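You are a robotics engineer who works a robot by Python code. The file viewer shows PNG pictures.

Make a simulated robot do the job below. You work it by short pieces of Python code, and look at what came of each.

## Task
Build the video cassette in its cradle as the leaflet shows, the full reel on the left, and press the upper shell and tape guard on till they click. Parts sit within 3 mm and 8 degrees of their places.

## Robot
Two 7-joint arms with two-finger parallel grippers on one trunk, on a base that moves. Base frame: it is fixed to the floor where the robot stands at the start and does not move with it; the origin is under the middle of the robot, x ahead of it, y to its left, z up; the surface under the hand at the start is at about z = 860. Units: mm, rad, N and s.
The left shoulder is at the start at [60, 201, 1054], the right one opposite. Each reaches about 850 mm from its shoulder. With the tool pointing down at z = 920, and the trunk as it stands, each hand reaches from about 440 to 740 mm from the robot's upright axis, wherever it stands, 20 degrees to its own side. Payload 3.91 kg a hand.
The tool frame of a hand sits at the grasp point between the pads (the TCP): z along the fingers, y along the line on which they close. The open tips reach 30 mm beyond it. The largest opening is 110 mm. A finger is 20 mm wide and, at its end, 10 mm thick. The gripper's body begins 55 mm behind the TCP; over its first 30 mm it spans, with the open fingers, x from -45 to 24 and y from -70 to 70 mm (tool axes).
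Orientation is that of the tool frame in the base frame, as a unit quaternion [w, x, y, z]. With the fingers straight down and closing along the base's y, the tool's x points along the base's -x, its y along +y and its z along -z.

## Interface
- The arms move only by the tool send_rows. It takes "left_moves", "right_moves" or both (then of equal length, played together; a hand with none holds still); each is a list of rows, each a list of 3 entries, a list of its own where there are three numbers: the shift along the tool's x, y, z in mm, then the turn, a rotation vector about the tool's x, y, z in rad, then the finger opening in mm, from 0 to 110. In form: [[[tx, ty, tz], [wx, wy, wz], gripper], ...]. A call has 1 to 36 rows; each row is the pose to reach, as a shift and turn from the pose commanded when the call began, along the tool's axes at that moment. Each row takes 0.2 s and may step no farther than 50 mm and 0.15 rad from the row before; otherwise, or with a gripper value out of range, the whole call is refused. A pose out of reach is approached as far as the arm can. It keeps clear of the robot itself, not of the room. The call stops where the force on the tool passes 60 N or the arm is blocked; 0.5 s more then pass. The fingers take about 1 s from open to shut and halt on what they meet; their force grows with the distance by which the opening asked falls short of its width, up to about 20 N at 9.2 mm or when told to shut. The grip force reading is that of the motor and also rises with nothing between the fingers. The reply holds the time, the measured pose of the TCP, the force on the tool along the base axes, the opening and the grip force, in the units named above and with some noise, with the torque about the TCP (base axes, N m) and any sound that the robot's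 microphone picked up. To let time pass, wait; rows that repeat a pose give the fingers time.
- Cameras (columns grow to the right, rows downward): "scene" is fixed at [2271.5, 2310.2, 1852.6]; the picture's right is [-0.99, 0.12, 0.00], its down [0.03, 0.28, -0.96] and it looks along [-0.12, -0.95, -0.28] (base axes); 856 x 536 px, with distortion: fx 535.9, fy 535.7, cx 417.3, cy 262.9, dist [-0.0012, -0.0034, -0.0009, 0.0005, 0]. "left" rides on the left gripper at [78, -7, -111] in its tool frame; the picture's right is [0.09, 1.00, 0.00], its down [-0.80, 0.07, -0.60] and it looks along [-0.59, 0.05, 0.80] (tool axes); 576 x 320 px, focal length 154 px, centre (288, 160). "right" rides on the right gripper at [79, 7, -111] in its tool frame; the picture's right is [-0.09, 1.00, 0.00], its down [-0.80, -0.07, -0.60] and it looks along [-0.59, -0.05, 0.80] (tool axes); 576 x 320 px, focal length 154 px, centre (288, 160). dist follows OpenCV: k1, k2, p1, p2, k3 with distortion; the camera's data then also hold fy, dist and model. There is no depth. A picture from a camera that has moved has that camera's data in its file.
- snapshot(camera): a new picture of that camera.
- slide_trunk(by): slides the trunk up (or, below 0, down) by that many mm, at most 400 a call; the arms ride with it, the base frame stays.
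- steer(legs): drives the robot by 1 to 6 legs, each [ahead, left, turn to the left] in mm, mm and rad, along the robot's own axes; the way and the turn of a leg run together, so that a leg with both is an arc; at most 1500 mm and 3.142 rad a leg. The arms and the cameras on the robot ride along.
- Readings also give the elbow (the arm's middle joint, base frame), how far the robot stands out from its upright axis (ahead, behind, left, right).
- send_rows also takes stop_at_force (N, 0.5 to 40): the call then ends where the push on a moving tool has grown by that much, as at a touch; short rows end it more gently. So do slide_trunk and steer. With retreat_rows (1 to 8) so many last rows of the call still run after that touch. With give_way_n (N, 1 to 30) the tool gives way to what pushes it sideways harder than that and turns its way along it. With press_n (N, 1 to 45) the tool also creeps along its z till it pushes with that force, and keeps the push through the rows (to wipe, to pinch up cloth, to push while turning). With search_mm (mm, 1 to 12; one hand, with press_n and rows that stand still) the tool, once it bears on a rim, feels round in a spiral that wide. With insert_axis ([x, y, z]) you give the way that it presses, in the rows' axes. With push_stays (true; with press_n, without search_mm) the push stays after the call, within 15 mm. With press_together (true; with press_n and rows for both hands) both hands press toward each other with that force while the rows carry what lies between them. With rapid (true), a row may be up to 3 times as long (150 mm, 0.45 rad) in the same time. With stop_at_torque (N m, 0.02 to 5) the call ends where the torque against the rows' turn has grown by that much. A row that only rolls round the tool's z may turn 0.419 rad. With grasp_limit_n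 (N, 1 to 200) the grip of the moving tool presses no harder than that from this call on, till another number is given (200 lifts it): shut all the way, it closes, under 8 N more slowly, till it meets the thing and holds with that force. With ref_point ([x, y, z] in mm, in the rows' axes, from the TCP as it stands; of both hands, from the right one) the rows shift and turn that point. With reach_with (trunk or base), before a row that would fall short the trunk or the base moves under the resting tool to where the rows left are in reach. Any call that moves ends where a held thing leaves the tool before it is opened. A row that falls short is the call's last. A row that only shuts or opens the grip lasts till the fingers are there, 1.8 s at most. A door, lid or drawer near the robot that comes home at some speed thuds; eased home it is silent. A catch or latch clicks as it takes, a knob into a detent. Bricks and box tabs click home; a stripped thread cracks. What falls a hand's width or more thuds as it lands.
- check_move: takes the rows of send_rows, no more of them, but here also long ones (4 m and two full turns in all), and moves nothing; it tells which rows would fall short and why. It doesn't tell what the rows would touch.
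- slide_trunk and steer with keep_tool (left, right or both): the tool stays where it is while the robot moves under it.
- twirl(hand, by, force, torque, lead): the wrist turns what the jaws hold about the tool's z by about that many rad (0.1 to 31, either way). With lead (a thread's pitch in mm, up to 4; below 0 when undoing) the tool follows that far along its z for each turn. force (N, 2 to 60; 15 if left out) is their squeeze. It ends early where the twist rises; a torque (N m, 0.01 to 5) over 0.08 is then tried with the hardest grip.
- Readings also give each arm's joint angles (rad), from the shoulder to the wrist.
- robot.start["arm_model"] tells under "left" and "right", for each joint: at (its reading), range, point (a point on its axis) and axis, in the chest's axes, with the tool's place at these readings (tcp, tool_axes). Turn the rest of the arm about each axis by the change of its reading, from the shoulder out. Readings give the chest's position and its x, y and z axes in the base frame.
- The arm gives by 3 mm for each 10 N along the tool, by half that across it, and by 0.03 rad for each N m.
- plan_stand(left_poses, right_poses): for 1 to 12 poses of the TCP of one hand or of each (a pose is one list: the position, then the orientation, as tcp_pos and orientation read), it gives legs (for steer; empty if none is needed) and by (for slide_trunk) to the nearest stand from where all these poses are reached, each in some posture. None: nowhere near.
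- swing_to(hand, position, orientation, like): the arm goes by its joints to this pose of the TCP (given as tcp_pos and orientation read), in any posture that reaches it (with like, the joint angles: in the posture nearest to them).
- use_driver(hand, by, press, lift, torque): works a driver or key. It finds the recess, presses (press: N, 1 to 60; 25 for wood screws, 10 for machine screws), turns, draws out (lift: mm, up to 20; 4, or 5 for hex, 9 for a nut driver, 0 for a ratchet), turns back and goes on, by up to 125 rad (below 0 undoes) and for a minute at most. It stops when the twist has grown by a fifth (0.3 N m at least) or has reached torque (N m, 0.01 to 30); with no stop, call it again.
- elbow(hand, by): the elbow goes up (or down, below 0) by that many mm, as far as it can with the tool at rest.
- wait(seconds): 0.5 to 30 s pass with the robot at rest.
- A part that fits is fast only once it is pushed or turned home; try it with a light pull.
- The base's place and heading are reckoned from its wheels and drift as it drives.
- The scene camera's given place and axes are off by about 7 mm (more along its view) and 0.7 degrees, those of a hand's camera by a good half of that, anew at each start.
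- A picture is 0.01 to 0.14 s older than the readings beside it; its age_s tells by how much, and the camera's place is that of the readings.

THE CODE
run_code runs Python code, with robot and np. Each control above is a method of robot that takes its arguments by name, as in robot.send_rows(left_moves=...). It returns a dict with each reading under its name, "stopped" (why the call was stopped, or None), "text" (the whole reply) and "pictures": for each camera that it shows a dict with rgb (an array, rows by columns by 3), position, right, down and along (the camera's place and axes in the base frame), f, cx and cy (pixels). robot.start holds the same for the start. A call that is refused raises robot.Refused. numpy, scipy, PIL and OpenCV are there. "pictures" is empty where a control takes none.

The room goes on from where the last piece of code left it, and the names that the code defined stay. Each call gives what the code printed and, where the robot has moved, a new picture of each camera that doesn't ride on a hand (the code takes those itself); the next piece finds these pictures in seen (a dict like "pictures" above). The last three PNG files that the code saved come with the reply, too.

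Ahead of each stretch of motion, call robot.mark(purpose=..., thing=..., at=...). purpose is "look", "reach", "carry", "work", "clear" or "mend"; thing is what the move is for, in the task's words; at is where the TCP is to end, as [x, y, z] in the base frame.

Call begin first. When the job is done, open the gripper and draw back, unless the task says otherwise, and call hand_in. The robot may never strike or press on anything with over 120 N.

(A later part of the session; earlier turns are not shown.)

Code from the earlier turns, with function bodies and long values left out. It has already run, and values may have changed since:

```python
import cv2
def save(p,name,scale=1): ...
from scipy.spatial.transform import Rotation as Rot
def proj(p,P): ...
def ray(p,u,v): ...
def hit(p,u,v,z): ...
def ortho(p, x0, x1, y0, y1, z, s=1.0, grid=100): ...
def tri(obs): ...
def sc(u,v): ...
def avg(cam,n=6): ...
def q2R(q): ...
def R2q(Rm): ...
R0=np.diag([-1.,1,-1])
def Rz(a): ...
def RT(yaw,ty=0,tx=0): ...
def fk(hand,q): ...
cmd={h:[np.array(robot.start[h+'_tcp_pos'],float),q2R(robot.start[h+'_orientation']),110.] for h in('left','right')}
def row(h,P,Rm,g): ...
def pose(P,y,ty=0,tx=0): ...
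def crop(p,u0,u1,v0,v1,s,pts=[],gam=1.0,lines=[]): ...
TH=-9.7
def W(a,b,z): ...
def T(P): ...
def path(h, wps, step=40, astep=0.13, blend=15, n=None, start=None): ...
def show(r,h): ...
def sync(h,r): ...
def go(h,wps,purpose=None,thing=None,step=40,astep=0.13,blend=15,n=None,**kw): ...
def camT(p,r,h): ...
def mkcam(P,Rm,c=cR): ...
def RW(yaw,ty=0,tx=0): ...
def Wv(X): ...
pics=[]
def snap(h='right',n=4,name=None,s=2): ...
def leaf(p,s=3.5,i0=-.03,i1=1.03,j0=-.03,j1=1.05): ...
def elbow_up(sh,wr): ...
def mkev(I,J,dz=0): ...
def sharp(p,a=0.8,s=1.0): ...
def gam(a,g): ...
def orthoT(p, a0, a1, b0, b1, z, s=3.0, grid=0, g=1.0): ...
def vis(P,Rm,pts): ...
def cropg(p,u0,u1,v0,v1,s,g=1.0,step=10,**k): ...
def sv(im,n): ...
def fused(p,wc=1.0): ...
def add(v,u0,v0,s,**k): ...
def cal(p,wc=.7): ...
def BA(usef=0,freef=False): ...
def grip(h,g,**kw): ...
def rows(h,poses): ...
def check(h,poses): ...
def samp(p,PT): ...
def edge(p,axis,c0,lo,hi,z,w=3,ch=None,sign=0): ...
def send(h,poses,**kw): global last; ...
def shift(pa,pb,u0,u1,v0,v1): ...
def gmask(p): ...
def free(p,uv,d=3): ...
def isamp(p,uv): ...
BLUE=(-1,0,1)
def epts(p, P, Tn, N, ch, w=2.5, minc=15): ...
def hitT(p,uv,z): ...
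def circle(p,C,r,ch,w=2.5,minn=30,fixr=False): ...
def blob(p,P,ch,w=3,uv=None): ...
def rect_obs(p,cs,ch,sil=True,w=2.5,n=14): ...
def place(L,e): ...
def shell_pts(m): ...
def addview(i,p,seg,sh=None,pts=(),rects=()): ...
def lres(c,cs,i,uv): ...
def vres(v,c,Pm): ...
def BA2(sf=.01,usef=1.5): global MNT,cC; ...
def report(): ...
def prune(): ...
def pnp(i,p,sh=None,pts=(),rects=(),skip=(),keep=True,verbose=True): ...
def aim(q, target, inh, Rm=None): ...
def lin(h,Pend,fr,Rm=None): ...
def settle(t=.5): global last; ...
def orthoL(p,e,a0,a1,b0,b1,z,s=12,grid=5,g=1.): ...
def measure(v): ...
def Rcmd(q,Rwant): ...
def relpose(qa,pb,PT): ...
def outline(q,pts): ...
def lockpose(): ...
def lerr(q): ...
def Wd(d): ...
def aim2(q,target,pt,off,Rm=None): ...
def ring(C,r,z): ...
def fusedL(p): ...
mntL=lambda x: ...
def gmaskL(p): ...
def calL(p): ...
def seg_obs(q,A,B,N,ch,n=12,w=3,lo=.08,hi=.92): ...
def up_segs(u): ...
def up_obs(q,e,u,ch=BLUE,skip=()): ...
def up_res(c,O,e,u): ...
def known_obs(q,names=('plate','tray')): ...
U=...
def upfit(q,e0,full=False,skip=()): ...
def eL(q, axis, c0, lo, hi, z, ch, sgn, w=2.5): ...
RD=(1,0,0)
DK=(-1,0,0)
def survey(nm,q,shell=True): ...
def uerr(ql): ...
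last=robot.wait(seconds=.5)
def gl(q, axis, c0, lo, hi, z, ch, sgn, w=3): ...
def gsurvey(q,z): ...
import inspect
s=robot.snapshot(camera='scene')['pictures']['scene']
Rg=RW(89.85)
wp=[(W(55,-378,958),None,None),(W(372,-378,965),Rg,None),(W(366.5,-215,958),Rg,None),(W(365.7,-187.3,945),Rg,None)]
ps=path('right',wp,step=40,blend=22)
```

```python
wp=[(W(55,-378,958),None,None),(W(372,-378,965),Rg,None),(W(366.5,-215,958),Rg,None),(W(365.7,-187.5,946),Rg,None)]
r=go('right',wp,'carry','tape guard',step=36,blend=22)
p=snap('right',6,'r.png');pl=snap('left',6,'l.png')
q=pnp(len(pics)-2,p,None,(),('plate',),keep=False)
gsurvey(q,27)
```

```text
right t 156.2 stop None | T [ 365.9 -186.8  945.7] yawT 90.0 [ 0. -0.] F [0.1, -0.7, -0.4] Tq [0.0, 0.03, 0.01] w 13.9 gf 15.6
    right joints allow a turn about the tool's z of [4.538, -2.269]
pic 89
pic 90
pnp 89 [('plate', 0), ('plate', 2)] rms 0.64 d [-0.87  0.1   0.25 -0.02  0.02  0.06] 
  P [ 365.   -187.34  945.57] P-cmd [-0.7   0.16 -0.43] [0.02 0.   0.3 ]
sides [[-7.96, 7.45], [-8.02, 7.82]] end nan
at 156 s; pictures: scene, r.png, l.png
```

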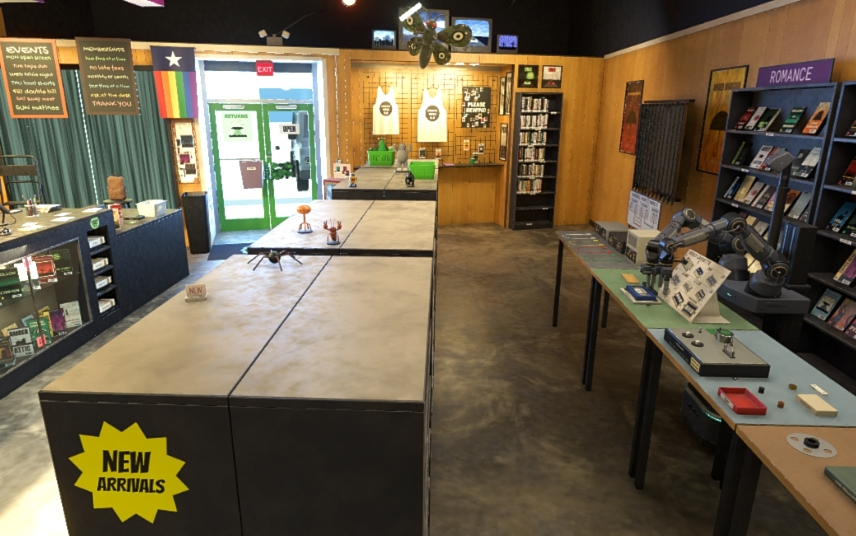

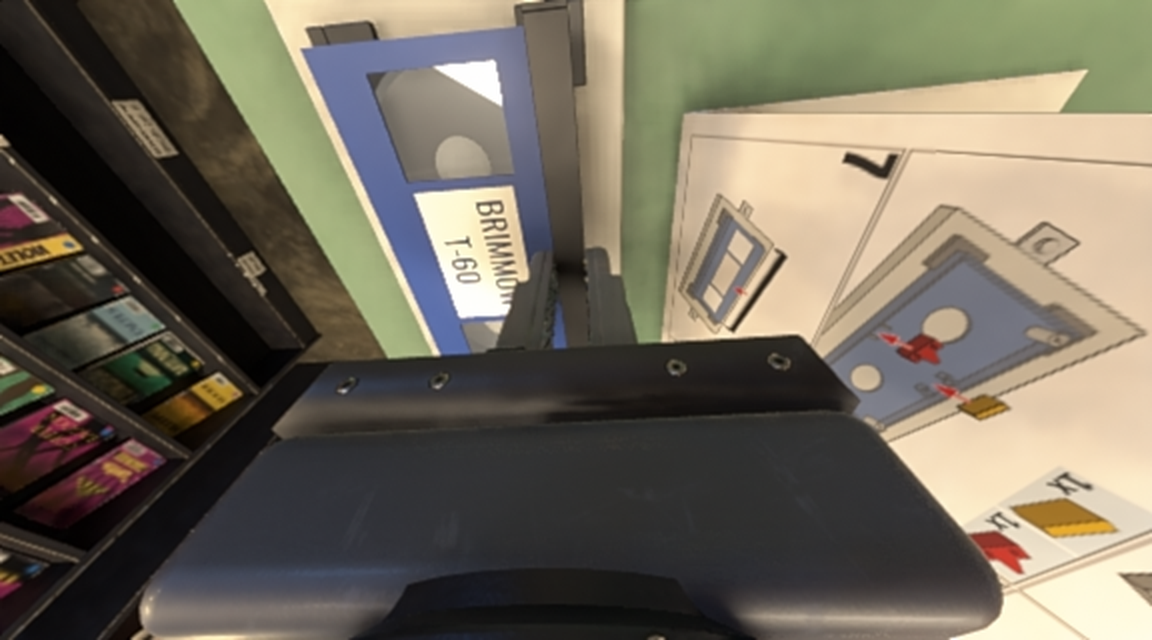

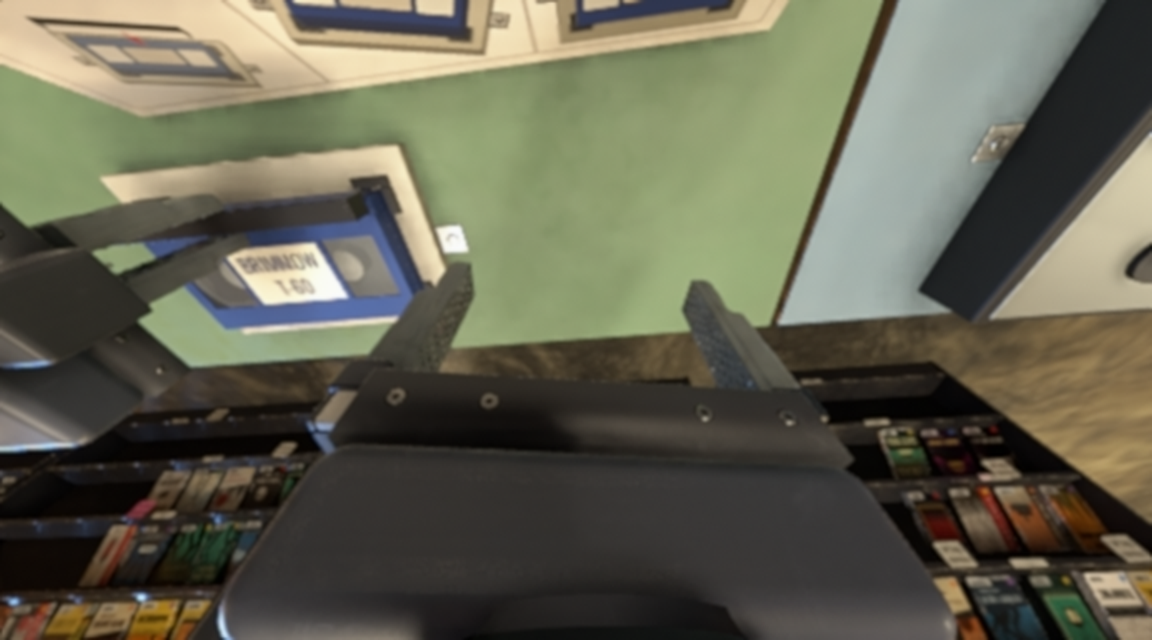

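```python
print(U)
eu=upfit(q,[412.3,-186.7,897.3,-0.17],skip=('back','endp','Lb'))
q0=cal(p,0);print('fused',T(q0['P']).round(2),np.degrees(Rot.from_matrix(q0['Rf']@p['cmd'][1].T).as_rotvec()).round(2))
eu0=upfit(q0,[412.3,-186.7,897.3,-0.17],skip=('back','endp','Lb'))
sv(cropg(p,240,310,0,50,16,0.6),'a.png')
sv(cropg(pl,150,220,75,125,16,0.6),'b.png')
sv(cropg(p,330,410,85,175,11,1.0),'c.png')
```

```text
[50.53177954 92.59334018  1.9396134   2.76193971 24.94952604 37.9967069 ]
up [ 411.62 -186.1   898.39   -0.55] [('front', 10), ('endm', 12), ('Lf', 12), ('Lp', 5), ('Lm', 12)] rms 0.65
fused [ 365.87 -187.29  945.33] [ 0.04 -0.01  0.24]
up [ 412.51 -186.08  898.14   -0.61] [('front', 10), ('endm', 12), ('Lf', 12), ('Lp', 5), ('Lm', 12)] rms 0.63
at 156 s; pictures: a.png, b.png, c.png
```

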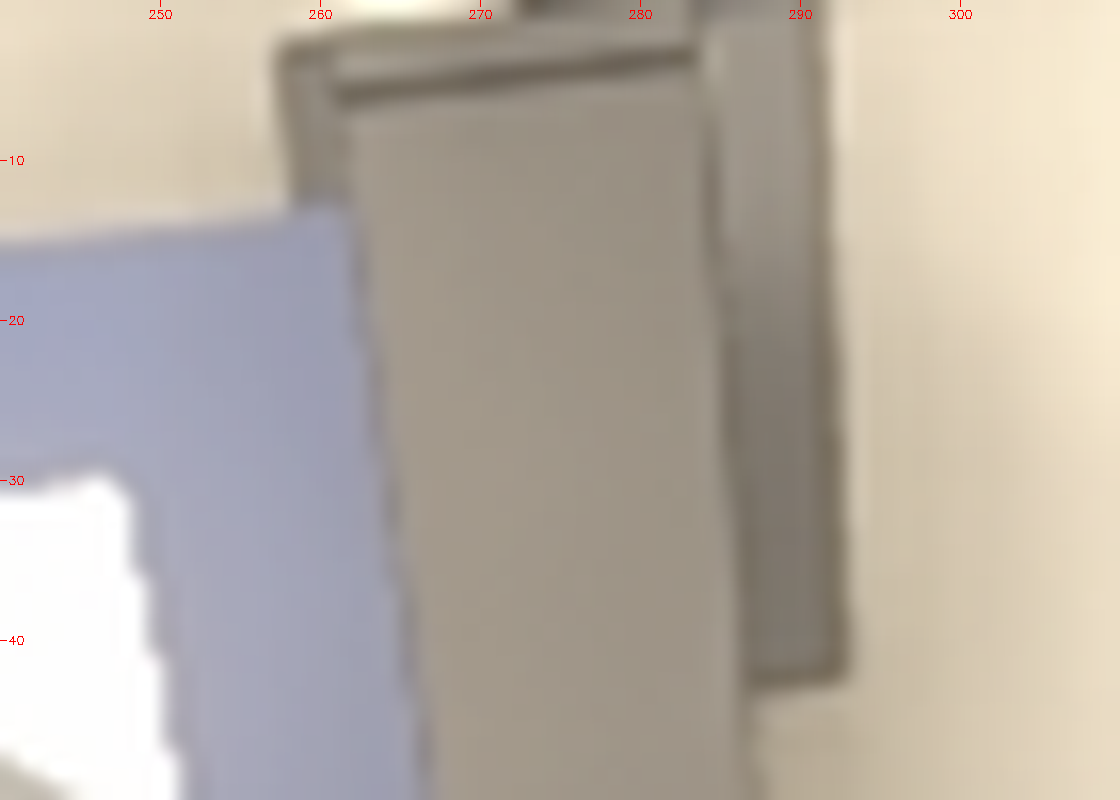

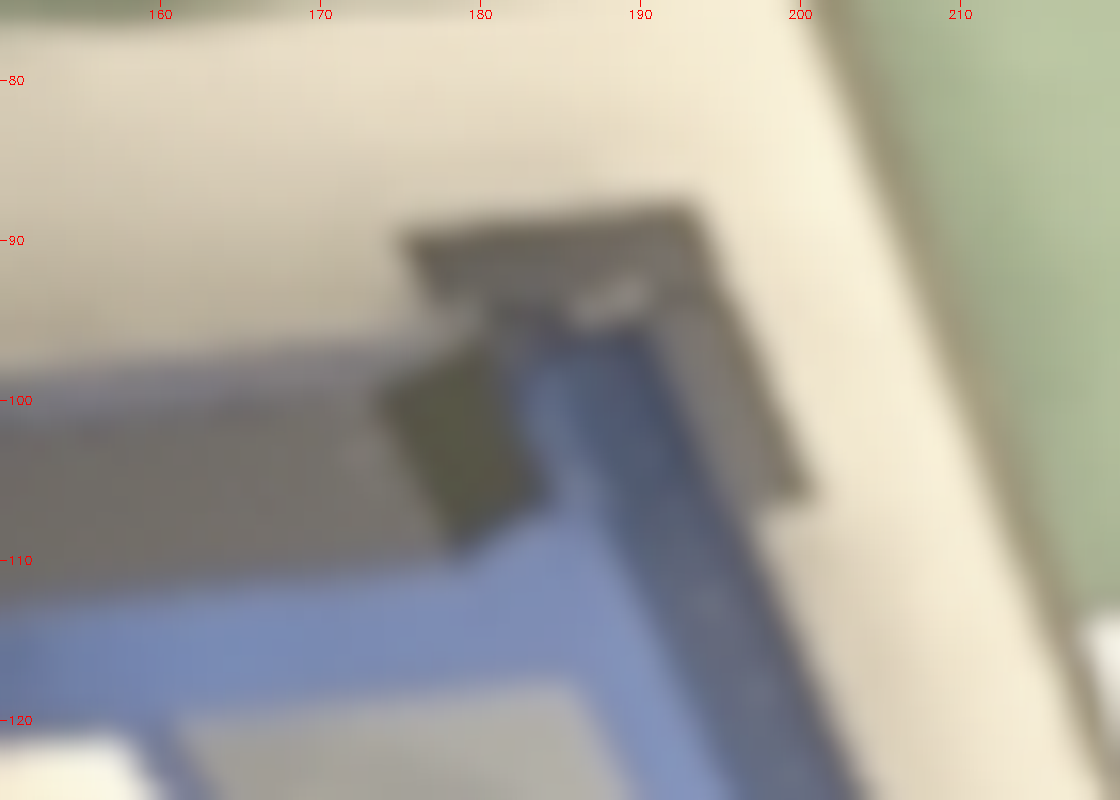

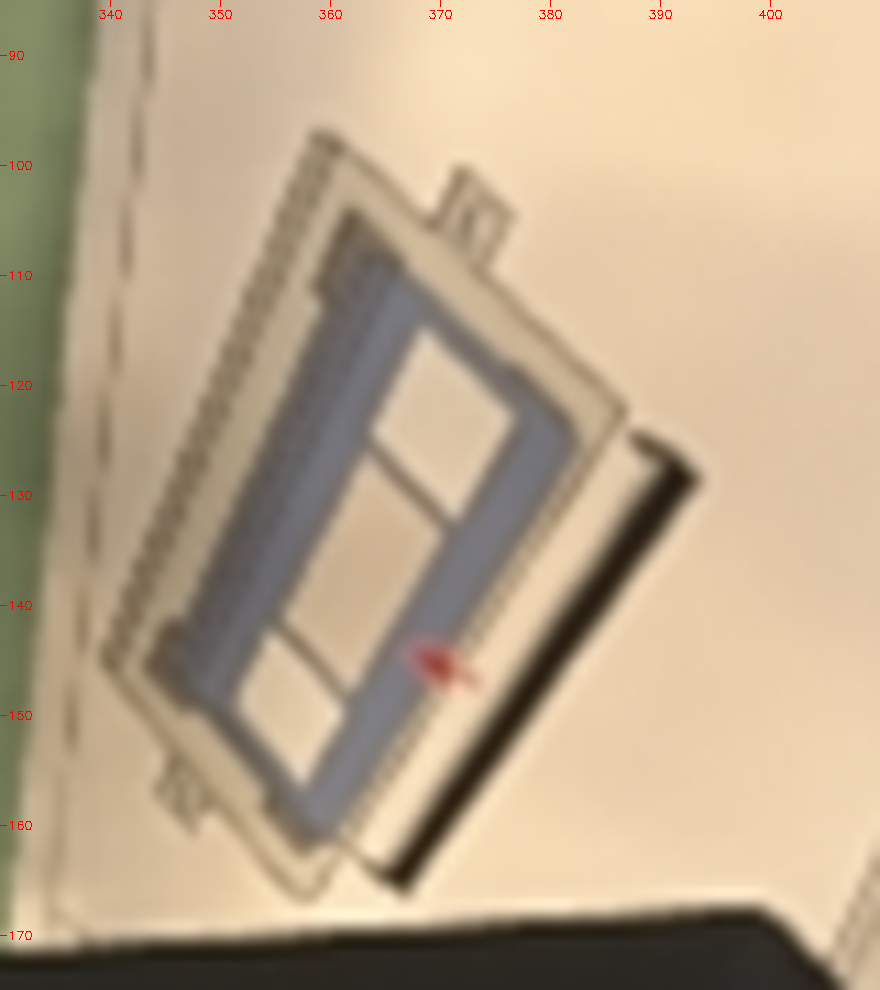

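```python
zt=q['P'][2]-27
print('seam',hitT(q,np.array([[262,5.75],[272,4.7],[283,3.45]]),zt).round(2))
print('cass end',hitT(q,np.array([[242,15.1],[250,14.3],[260,12.9]]),897.3).round(2))
print('cam',T(q['position']).round(1))
ql=calL(pl);print('camL',T(ql['position']).round(1))
print('ear top',hitT(ql,np.array([[173.3,99.6],[178.3,110]]),zt).round(2))
print('ear bot',hitT(ql,np.array([[180.3,96.3],[184.6,106.5]]),zt-16).round(2))
print('cass end',hitT(ql,np.array([[185,99],[187.3,104]]),895.3).round(2),hitT(ql,np.array([[188.7,110],[193.3,120]]),897.3).round(2))
p87=pics[87]
sv(cropg(p87,250,295,0,22,24,0.6),'a.png')
for u in (264,268,272,276): print(u,p87['rgb'][0:10,u,1])
sv(cropg(pics[88],150,220,75,125,16,0.6),'b.png')
```

```text
seam [[ 372.07 -279.13  918.57]
 [ 365.71 -279.1   918.57]
 [ 358.75 -279.11  918.57]]
cass end [[ 390.31 -278.63  897.3 ]
 [ 384.23 -278.59  897.3 ]
 [ 376.63 -278.75  897.3 ]]
cam [ 356.8 -258.2 1054.9]
camL [ 318.9   55.4 1120.8]
ear top [[359.01 -93.38 918.57]
 [372.17 -93.85 918.57]]
ear bot [[359.   -93.52 902.57]
 [372.54 -94.4  902.57]]
cass end [[364.41 -93.75 895.3 ]
 [371.31 -93.83 895.3 ]] [[379.21 -94.57 897.3 ]
 [394.36 -94.82 897.3 ]]
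264 [174 100  88  96  90  57  72  92  93  93]
268 [134  91  89  92  69  56  88  93  91  92]
272 [53 84 90 88 53 67 91 92 91 91]
276 [70 88 89 73 55 86 93 91 92 92]
at 156 s; pictures: a.png, b.png
```

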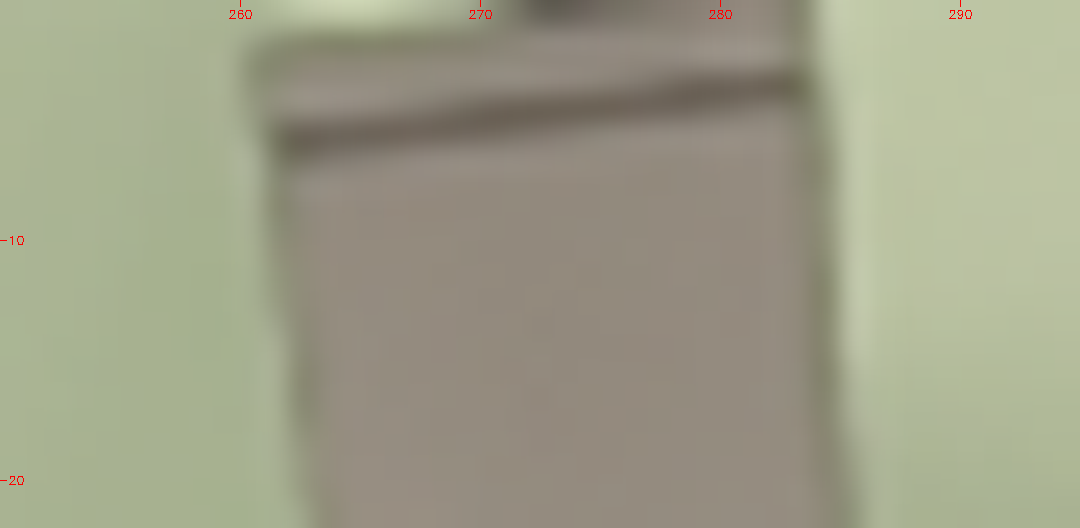

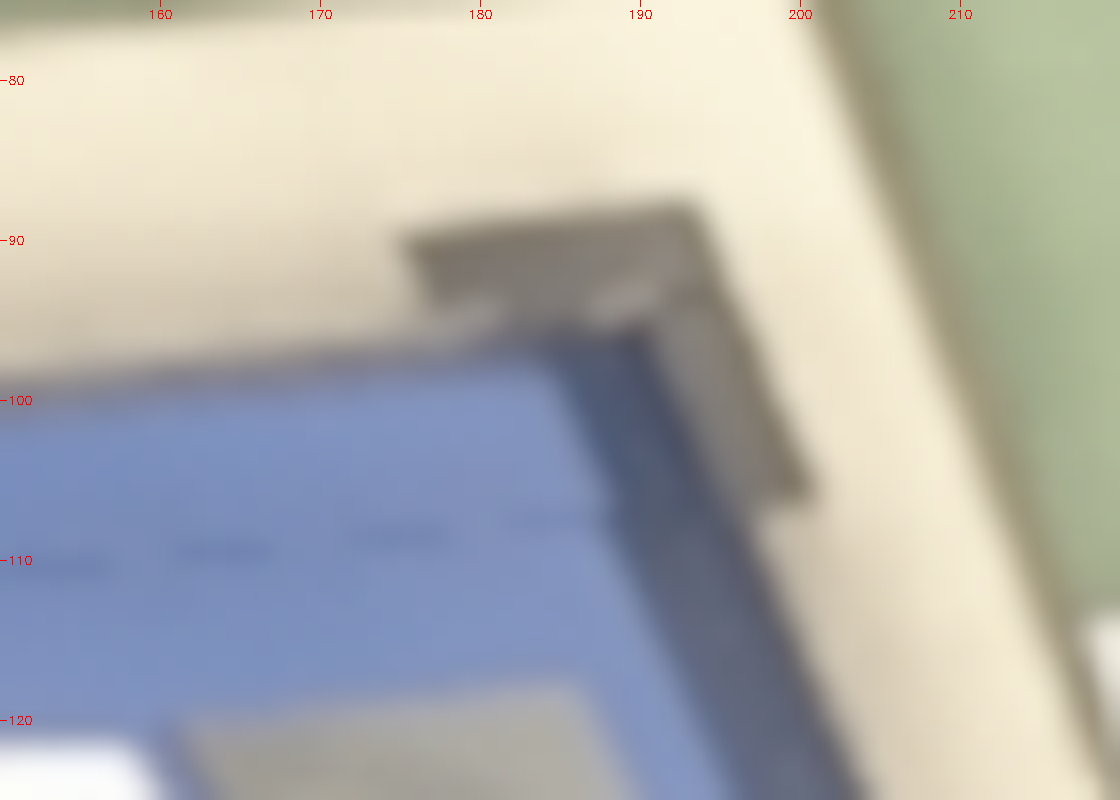

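```python
print(RD,DK,BLUE)
ql0=calL(pics[88])
for nm,qq in (('L88',ql0),):
    print(nm,'back',[eL(qq,'a',-48.5,lo,lo+25,895.3,BLUE,-1,3) for lo in (-70,-40,-10,20,50)])
    print(nm,'front',[eL(qq,'a',52.5,lo,lo+25,897.3,BLUE,1,3) for lo in (-70,-40,-10,20,50)])
print('L90 guard front',[eL(ql,'a',-37.8,lo,lo+20,zt,tuple(-x for x in BLUE),1,3) for lo in (18,35,52,70)])
print('R front',[eL(q,'a',51.8,lo,lo+25,897.3,BLUE,1,3) for lo in (-88,-70,-40,-10,20,50)])
print('R guard front',[eL(q,'a',-37.8,lo,lo+20,zt,tuple(-x for x in BLUE),1,3) for lo in (-85,-70,-55,-40)])
print('R guard back',[eL(q,'a',-52.8,lo,lo+20,zt,DK,-1,3) for lo in (-65,-55,-40)])
print('R end',[eL(q,'b',-91.6,lo,lo+15,897.3,BLUE,-1,3) for lo in (-32,-15,0,15,33)])
sv(orthoT(q,345,475,-290,-150,897.3,7,10,0.7),'a.png')
sv(orthoT(ql0,345,475,-290,-80,897.3,6,10,0.7),'b.png')
```

```text
(1, 0, 0) (-1, 0, 0) (-1, 0, 1)
L88 back [-49.09, -48.53, -48.53, -48.58, -48.69]
L88 front [51.67, 51.74, 52.04, 52.06, nan]
L90 guard front [-37.65, -37.58, -37.79, -37.87]
R front [52.23, 52.22, 52.12, 52.16, 52.18, 52.17]
R guard front [-37.44, -37.55, -37.61, -37.74]
R guard back [-52.65, -52.64, -52.59]
R end [-91.71, -91.72, -91.79, -92.04, -92.07]
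at 156 s; pictures: a.png, b.png
```

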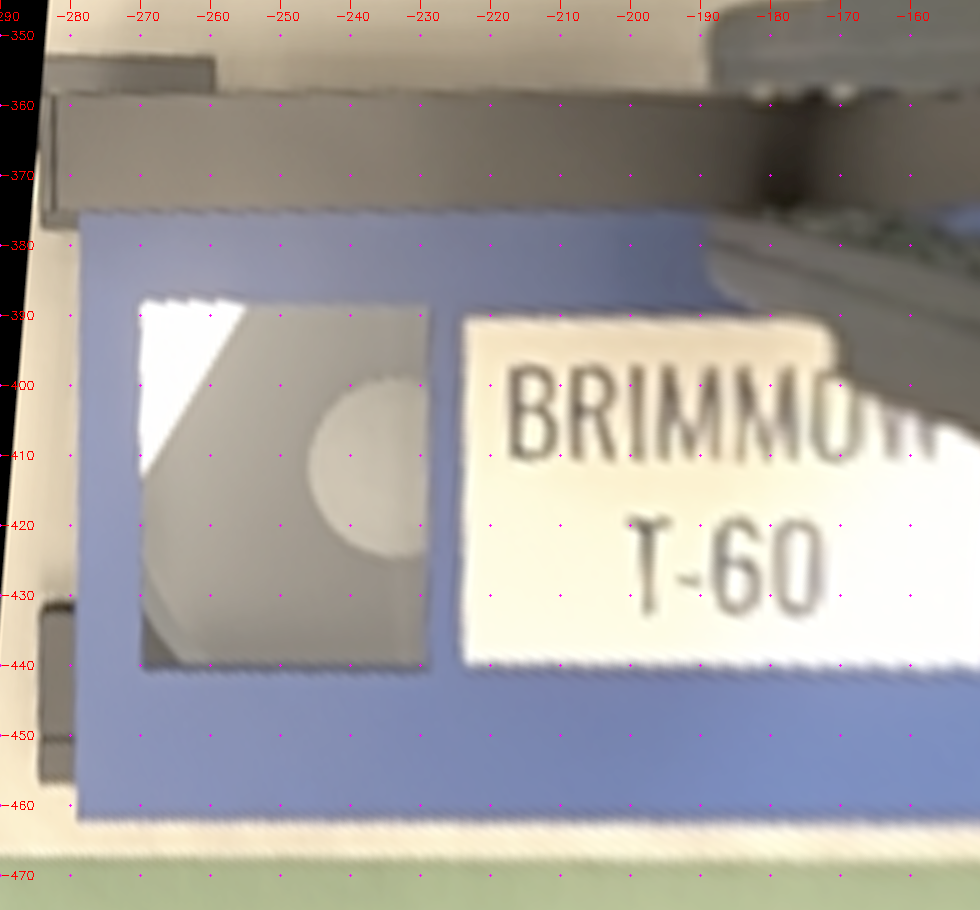

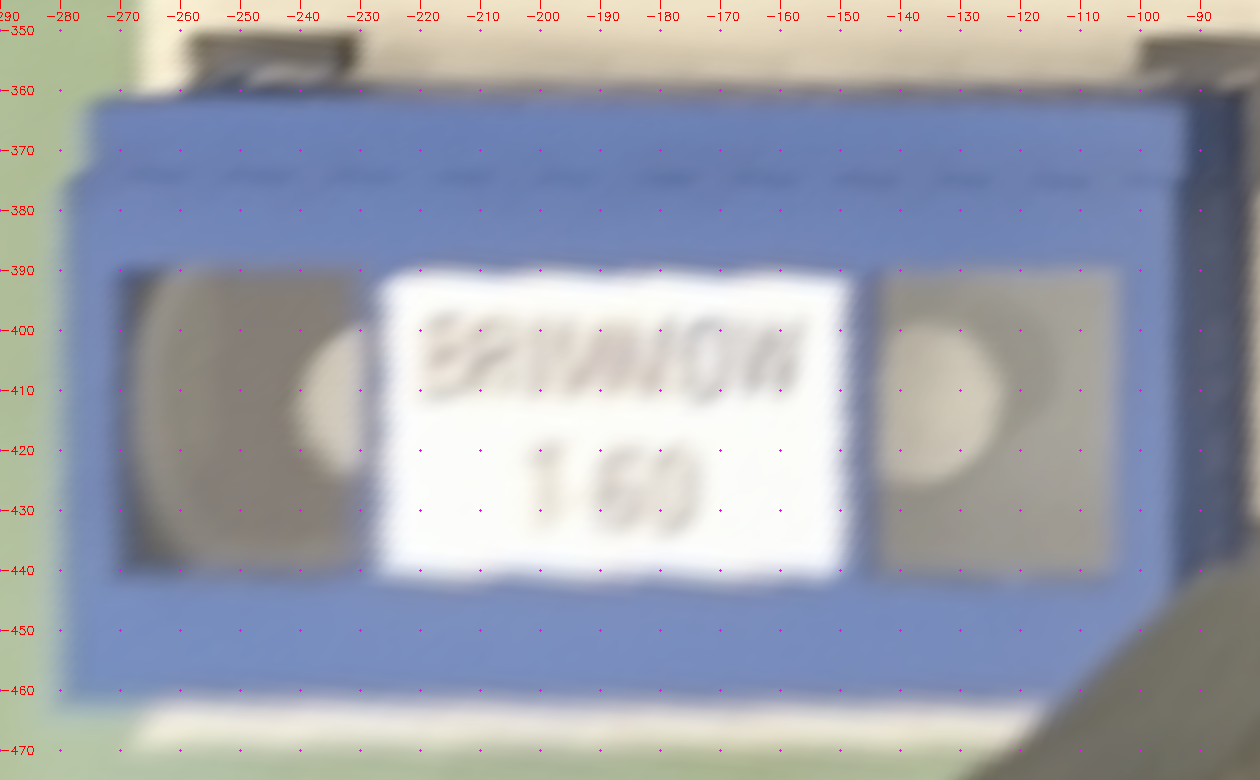

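```python
Rg=RW(89.55)
ept=np.array([92.05,0,43.])
def tiltR(deg): return Rg@Rot.from_rotvec([0,-np.radians(deg),0]).as_matrix()
e_cmd=T(cmd['right'][0]+cmd['right'][1]@ept);e_act=T(q['P']+q['Rf']@ept);eoff=e_act-e_cmd
print(e_cmd.round(2),e_act.round(2))
def gp(a,b,z,deg):
    Rm=tiltR(deg);return (Wv(np.array([a,b,z])-eoff)-Rm@ept,Rm,0.0)
ea=e_act[0]+0.25
ps=[gp(ea,-280.2,901,0.7),gp(ea,-280.7,898,1.5),gp(ea,-280.7,895,2),gp(ea,-280.6,892.5,2),gp(ea,-279.8,891.3,2),gp(ea,-278.9,891,2)]
for P_,R_,g in ps: print(T(P_).round(2),'near',T(P_+R_@ept).round(1),'far',T(P_+R_@(ept*[-1,1,1])).round(1))
assert T(ps[-1][0]+ps[-1][1]@(ept*[-1,1,1]))[2]>896
robot.mark(purpose='carry',thing='tape guard',at=[float(x) for x in W(366.4,-186.8,929.3)])
r=send('right',ps,stop_at_force=4)
pA=p;qA=q;plA=pl
p=snap('right',6);pl=snap('left',6)
q=pnp(len(pics)-2,p,None,(),('plate',),keep=False)
print('ear',T(q['P']+q['Rf']@ept).round(2))
print('R end',[eL(q,'b',-91.6,lo,lo+15,897.3,BLUE,-1,3) for lo in (-32,-15,0,15,33)])
sv(cropg(p,240,310,0,50,16,0.6),'a.png')
sv(cropg(pl,150,220,75,125,16,0.6),'b.png')
save(p,'r.png',2)
```

```text
[ 365.46 -279.55  903.  ] [ 365.23 -279.37  902.55]
[ 366.43 -188.86  945.57] near [ 365.7 -280.4  901.5] far [367.2 -96.3 903.7]
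[ 366.42 -189.99  943.85] near [ 365.7 -280.9  898.5] far [367.2 -96.8 903.3]
[ 366.42 -190.39  941.64] near [ 365.7 -280.9  895.5] far [367.2 -96.9 901.9]
[ 366.42 -190.29  939.14] near [ 365.7 -280.8  893. ] far [367.2 -96.8 899.4]
[ 366.42 -189.49  937.94] near [ 365.7 -280.   891.8] far [367.2 -96.  898.2]
[ 366.42 -188.59  937.64] near [ 365.7 -279.1  891.5] far [367.2 -95.1 897.9]
right t 157.8 stop None | T [ 366.9 -189.3  937.4] yawT 89.6 [-0.1  1.6] F [-0.4, -0.5, 1.3] Tq [-0.2, -0.02, 0.0] w 13.9 gf 16.1
    right joints allow a turn about the tool's z of [4.538, -2.269]
pic 91
pic 92
pnp 91 [('plate', 0), ('plate', 2)] rms 0.38 d [ 0.04 -0.01  0.4  -0.01 -0.02 -0.  ] 
  P [ 366.9  -189.44  937.81] P-cmd [ 0.48 -0.86  0.18] [-0.37  0.21 -0.  ]
ear [ 366.08 -280.25  892.26]
R end [-91.72, -91.74, -91.76, -91.99, -92.04]
at 158 s; pictures: scene, a.png, b.png, r.png
```

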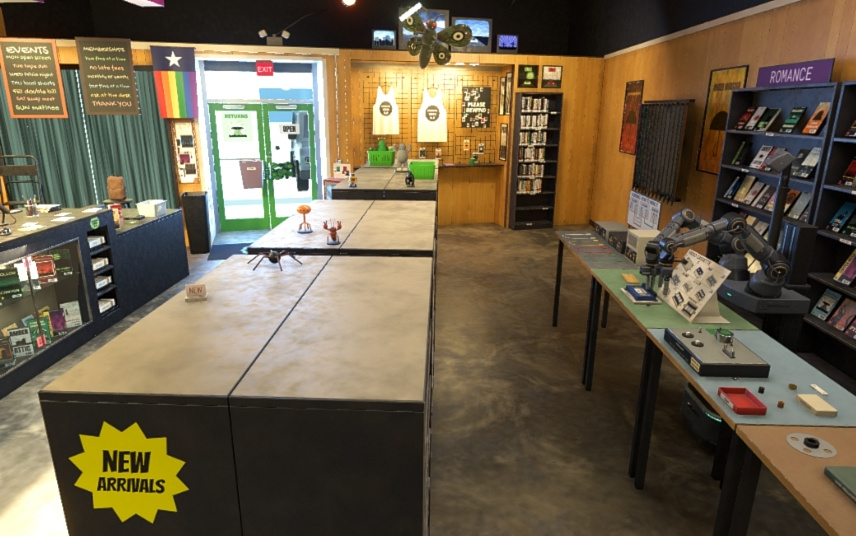

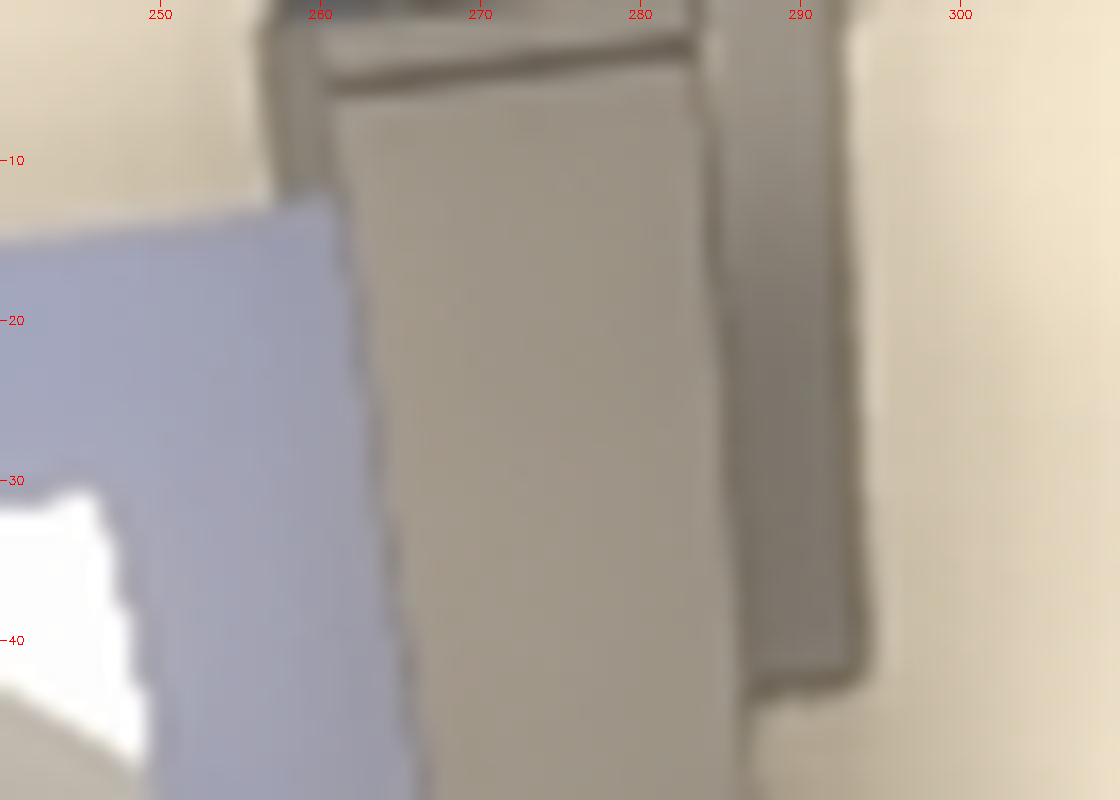

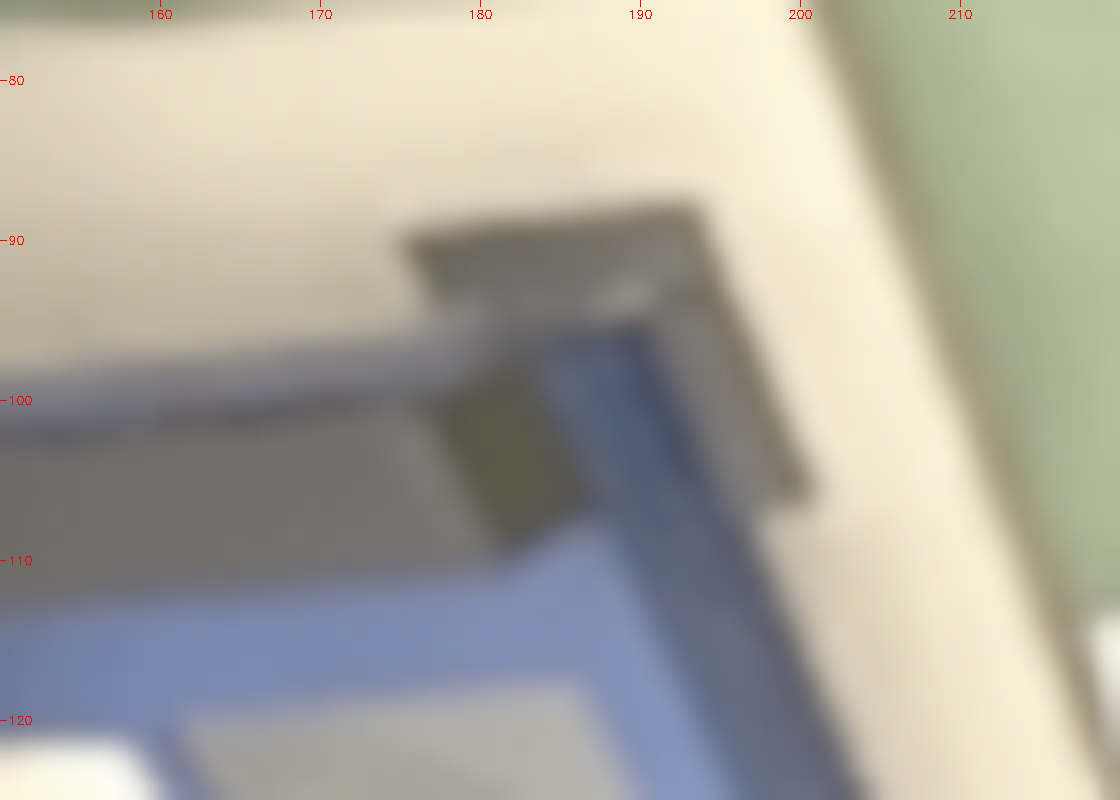

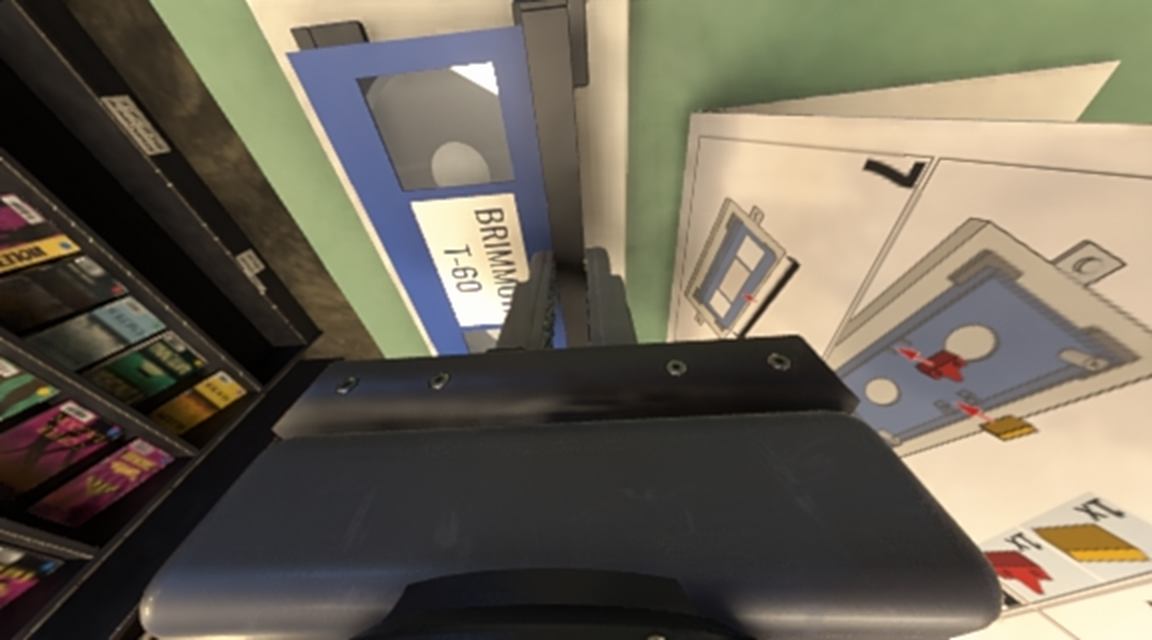

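```python
for i in range(60,len(pics)):
    pp=pics[i];e=Rot.from_matrix(pp['R']@R0.T).as_euler('zyx',degrees=True)
    print(i,pp['hand'],T(pp['tcp']).round(0),'yaw %.0f'%(e[0]-TH),e[1:].round(0),pp['w'])
```

```text
60 right [ 401. -409.  965.] yaw 20 [-0.  0.] 39.8
61 left [ 139.   48. 1229.] yaw -0 [0. 0.] 110.1
62 left [ 334.   70. 1110.] yaw -25 [0. 0.] 110.1
63 left [ 386.  102. 1032.] yaw -65 [-0. -0.] 110.1
64 left [404. 118. 966.] yaw -90 [ 0. -0.] 110.1
65 left [404. 118. 895.] yaw -93 [ 0. -0.] 110.1
66 left [404. 118. 895.] yaw -93 [ 0. -0.] 100.0
67 left [ 412. -186.  936.] yaw -90 [-0. -0.] 100.0
68 right [ 401. -410. 1026.] yaw 20 [-0.  0.] 39.8
69 left [ 412. -187.  924.] yaw -90 [-0.  0.] 100.0
70 left [ 411. -188.  920.] yaw -90 [-0. -0.] 100.0
71 right [ 401. -410. 1026.] yaw 20 [-0.  0.] 39.8
72 left [ 411. -188.  918.] yaw -90 [ 0. -0.] 100.0
73 right [ 401. -410. 1026.] yaw 20 [-0.  0.] 39.8
74 left [ 411. -188.  918.] yaw -90 [ 0. -0.] 100.0
75 right [ 401. -410. 1025.] yaw 20 [-0.  0.] 39.8
76 left [ 411. -187.  922.] yaw -90 [-0. -0.] 100.0
77 right [ 401. -410. 1026.] yaw 20 [-0.  0.] 39.8
78 left [ 412. -188.  919.] yaw -90 [ 0. -0.] 100.0
79 left [ 413. -187.  917.] yaw -90 [ 0. -0.] 110.1
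80 right [ 401. -410. 1026.] yaw 20 [-0.  0.] 39.8
81 left [ 401.   51. 1011.] yaw -10 [0. 0.] 110.1
82 right [  46. -230.  985.] yaw 94 [ 0. -0.] 29.9
83 right [  44. -126.  939.] yaw 94 [0. 0.] 29.9
84 right [  43. -129.  901.] yaw 95 [0. 0.] 25.8
85 right [  43. -128.  901.] yaw 95 [ 0. -0.] 13.9
86 right [  45. -150.  945.] yaw 95 [0. 0.] 13.9
87 right [  45. -150.  945.] yaw 95 [0. 0.] 13.9
88 left [ 401.   52. 1011.] yaw -10 [ 0. -0.] 110.1
89 right [ 366. -187.  946.] yaw 90 [ 0. -0.] 13.9
90 left [ 401.   52. 1011.] yaw -10 [ 0. -0.] 110.1
91 right [ 367. -189.  937.] yaw 90 [-0.  2.] 13.9
92 left [ 401.   52. 1011.] yaw -10 [ 0. -0.] 110.1
at 158 s; pictures: none, as the robot has not moved
```

```python
def cq(pp): return cal(pp,0) if pp['hand']=='right' else calL(pp)
def around(i,Pt,r=22,s=11,g=0.6):
    pp=pics[i];uv=proj(cq(pp),Wv(np.array([Pt],float)))[0];u,v=int(uv[0]),int(uv[1])
    u=int(np.clip(u,r,576-r));v=int(np.clip(v,r,320-r))
    im=cropg(pp,u-r,u+r,v-r,v+r,s,g);cv2.putText(im,str(i),(30,im.shape[0]-10),0,0.7,(255,0,0),2);return im
c1=(368,-279,892);c2=(368,-94.5,892)
sv(np.vstack([np.hstack([around(68,(368,-279,905)),around(71,c1),around(80,c1)]),np.hstack([around(67,(368,-94.5,912)),around(72,c2),around(79,c2)])]),'a.png')
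sv(np.vstack([np.hstack([around(82,(51,-222,870)),around(83,(51,-222,870)),around(84,(51,-222,870))]),np.hstack([around(82,(35,-34,870)),around(83,(35,-34,870)),around(86,(53,-245,915))])]),'b.png')
save(pics[82],'c.png',2)
```

```text
at 158 s; pictures: a.png, b.png, c.png
```

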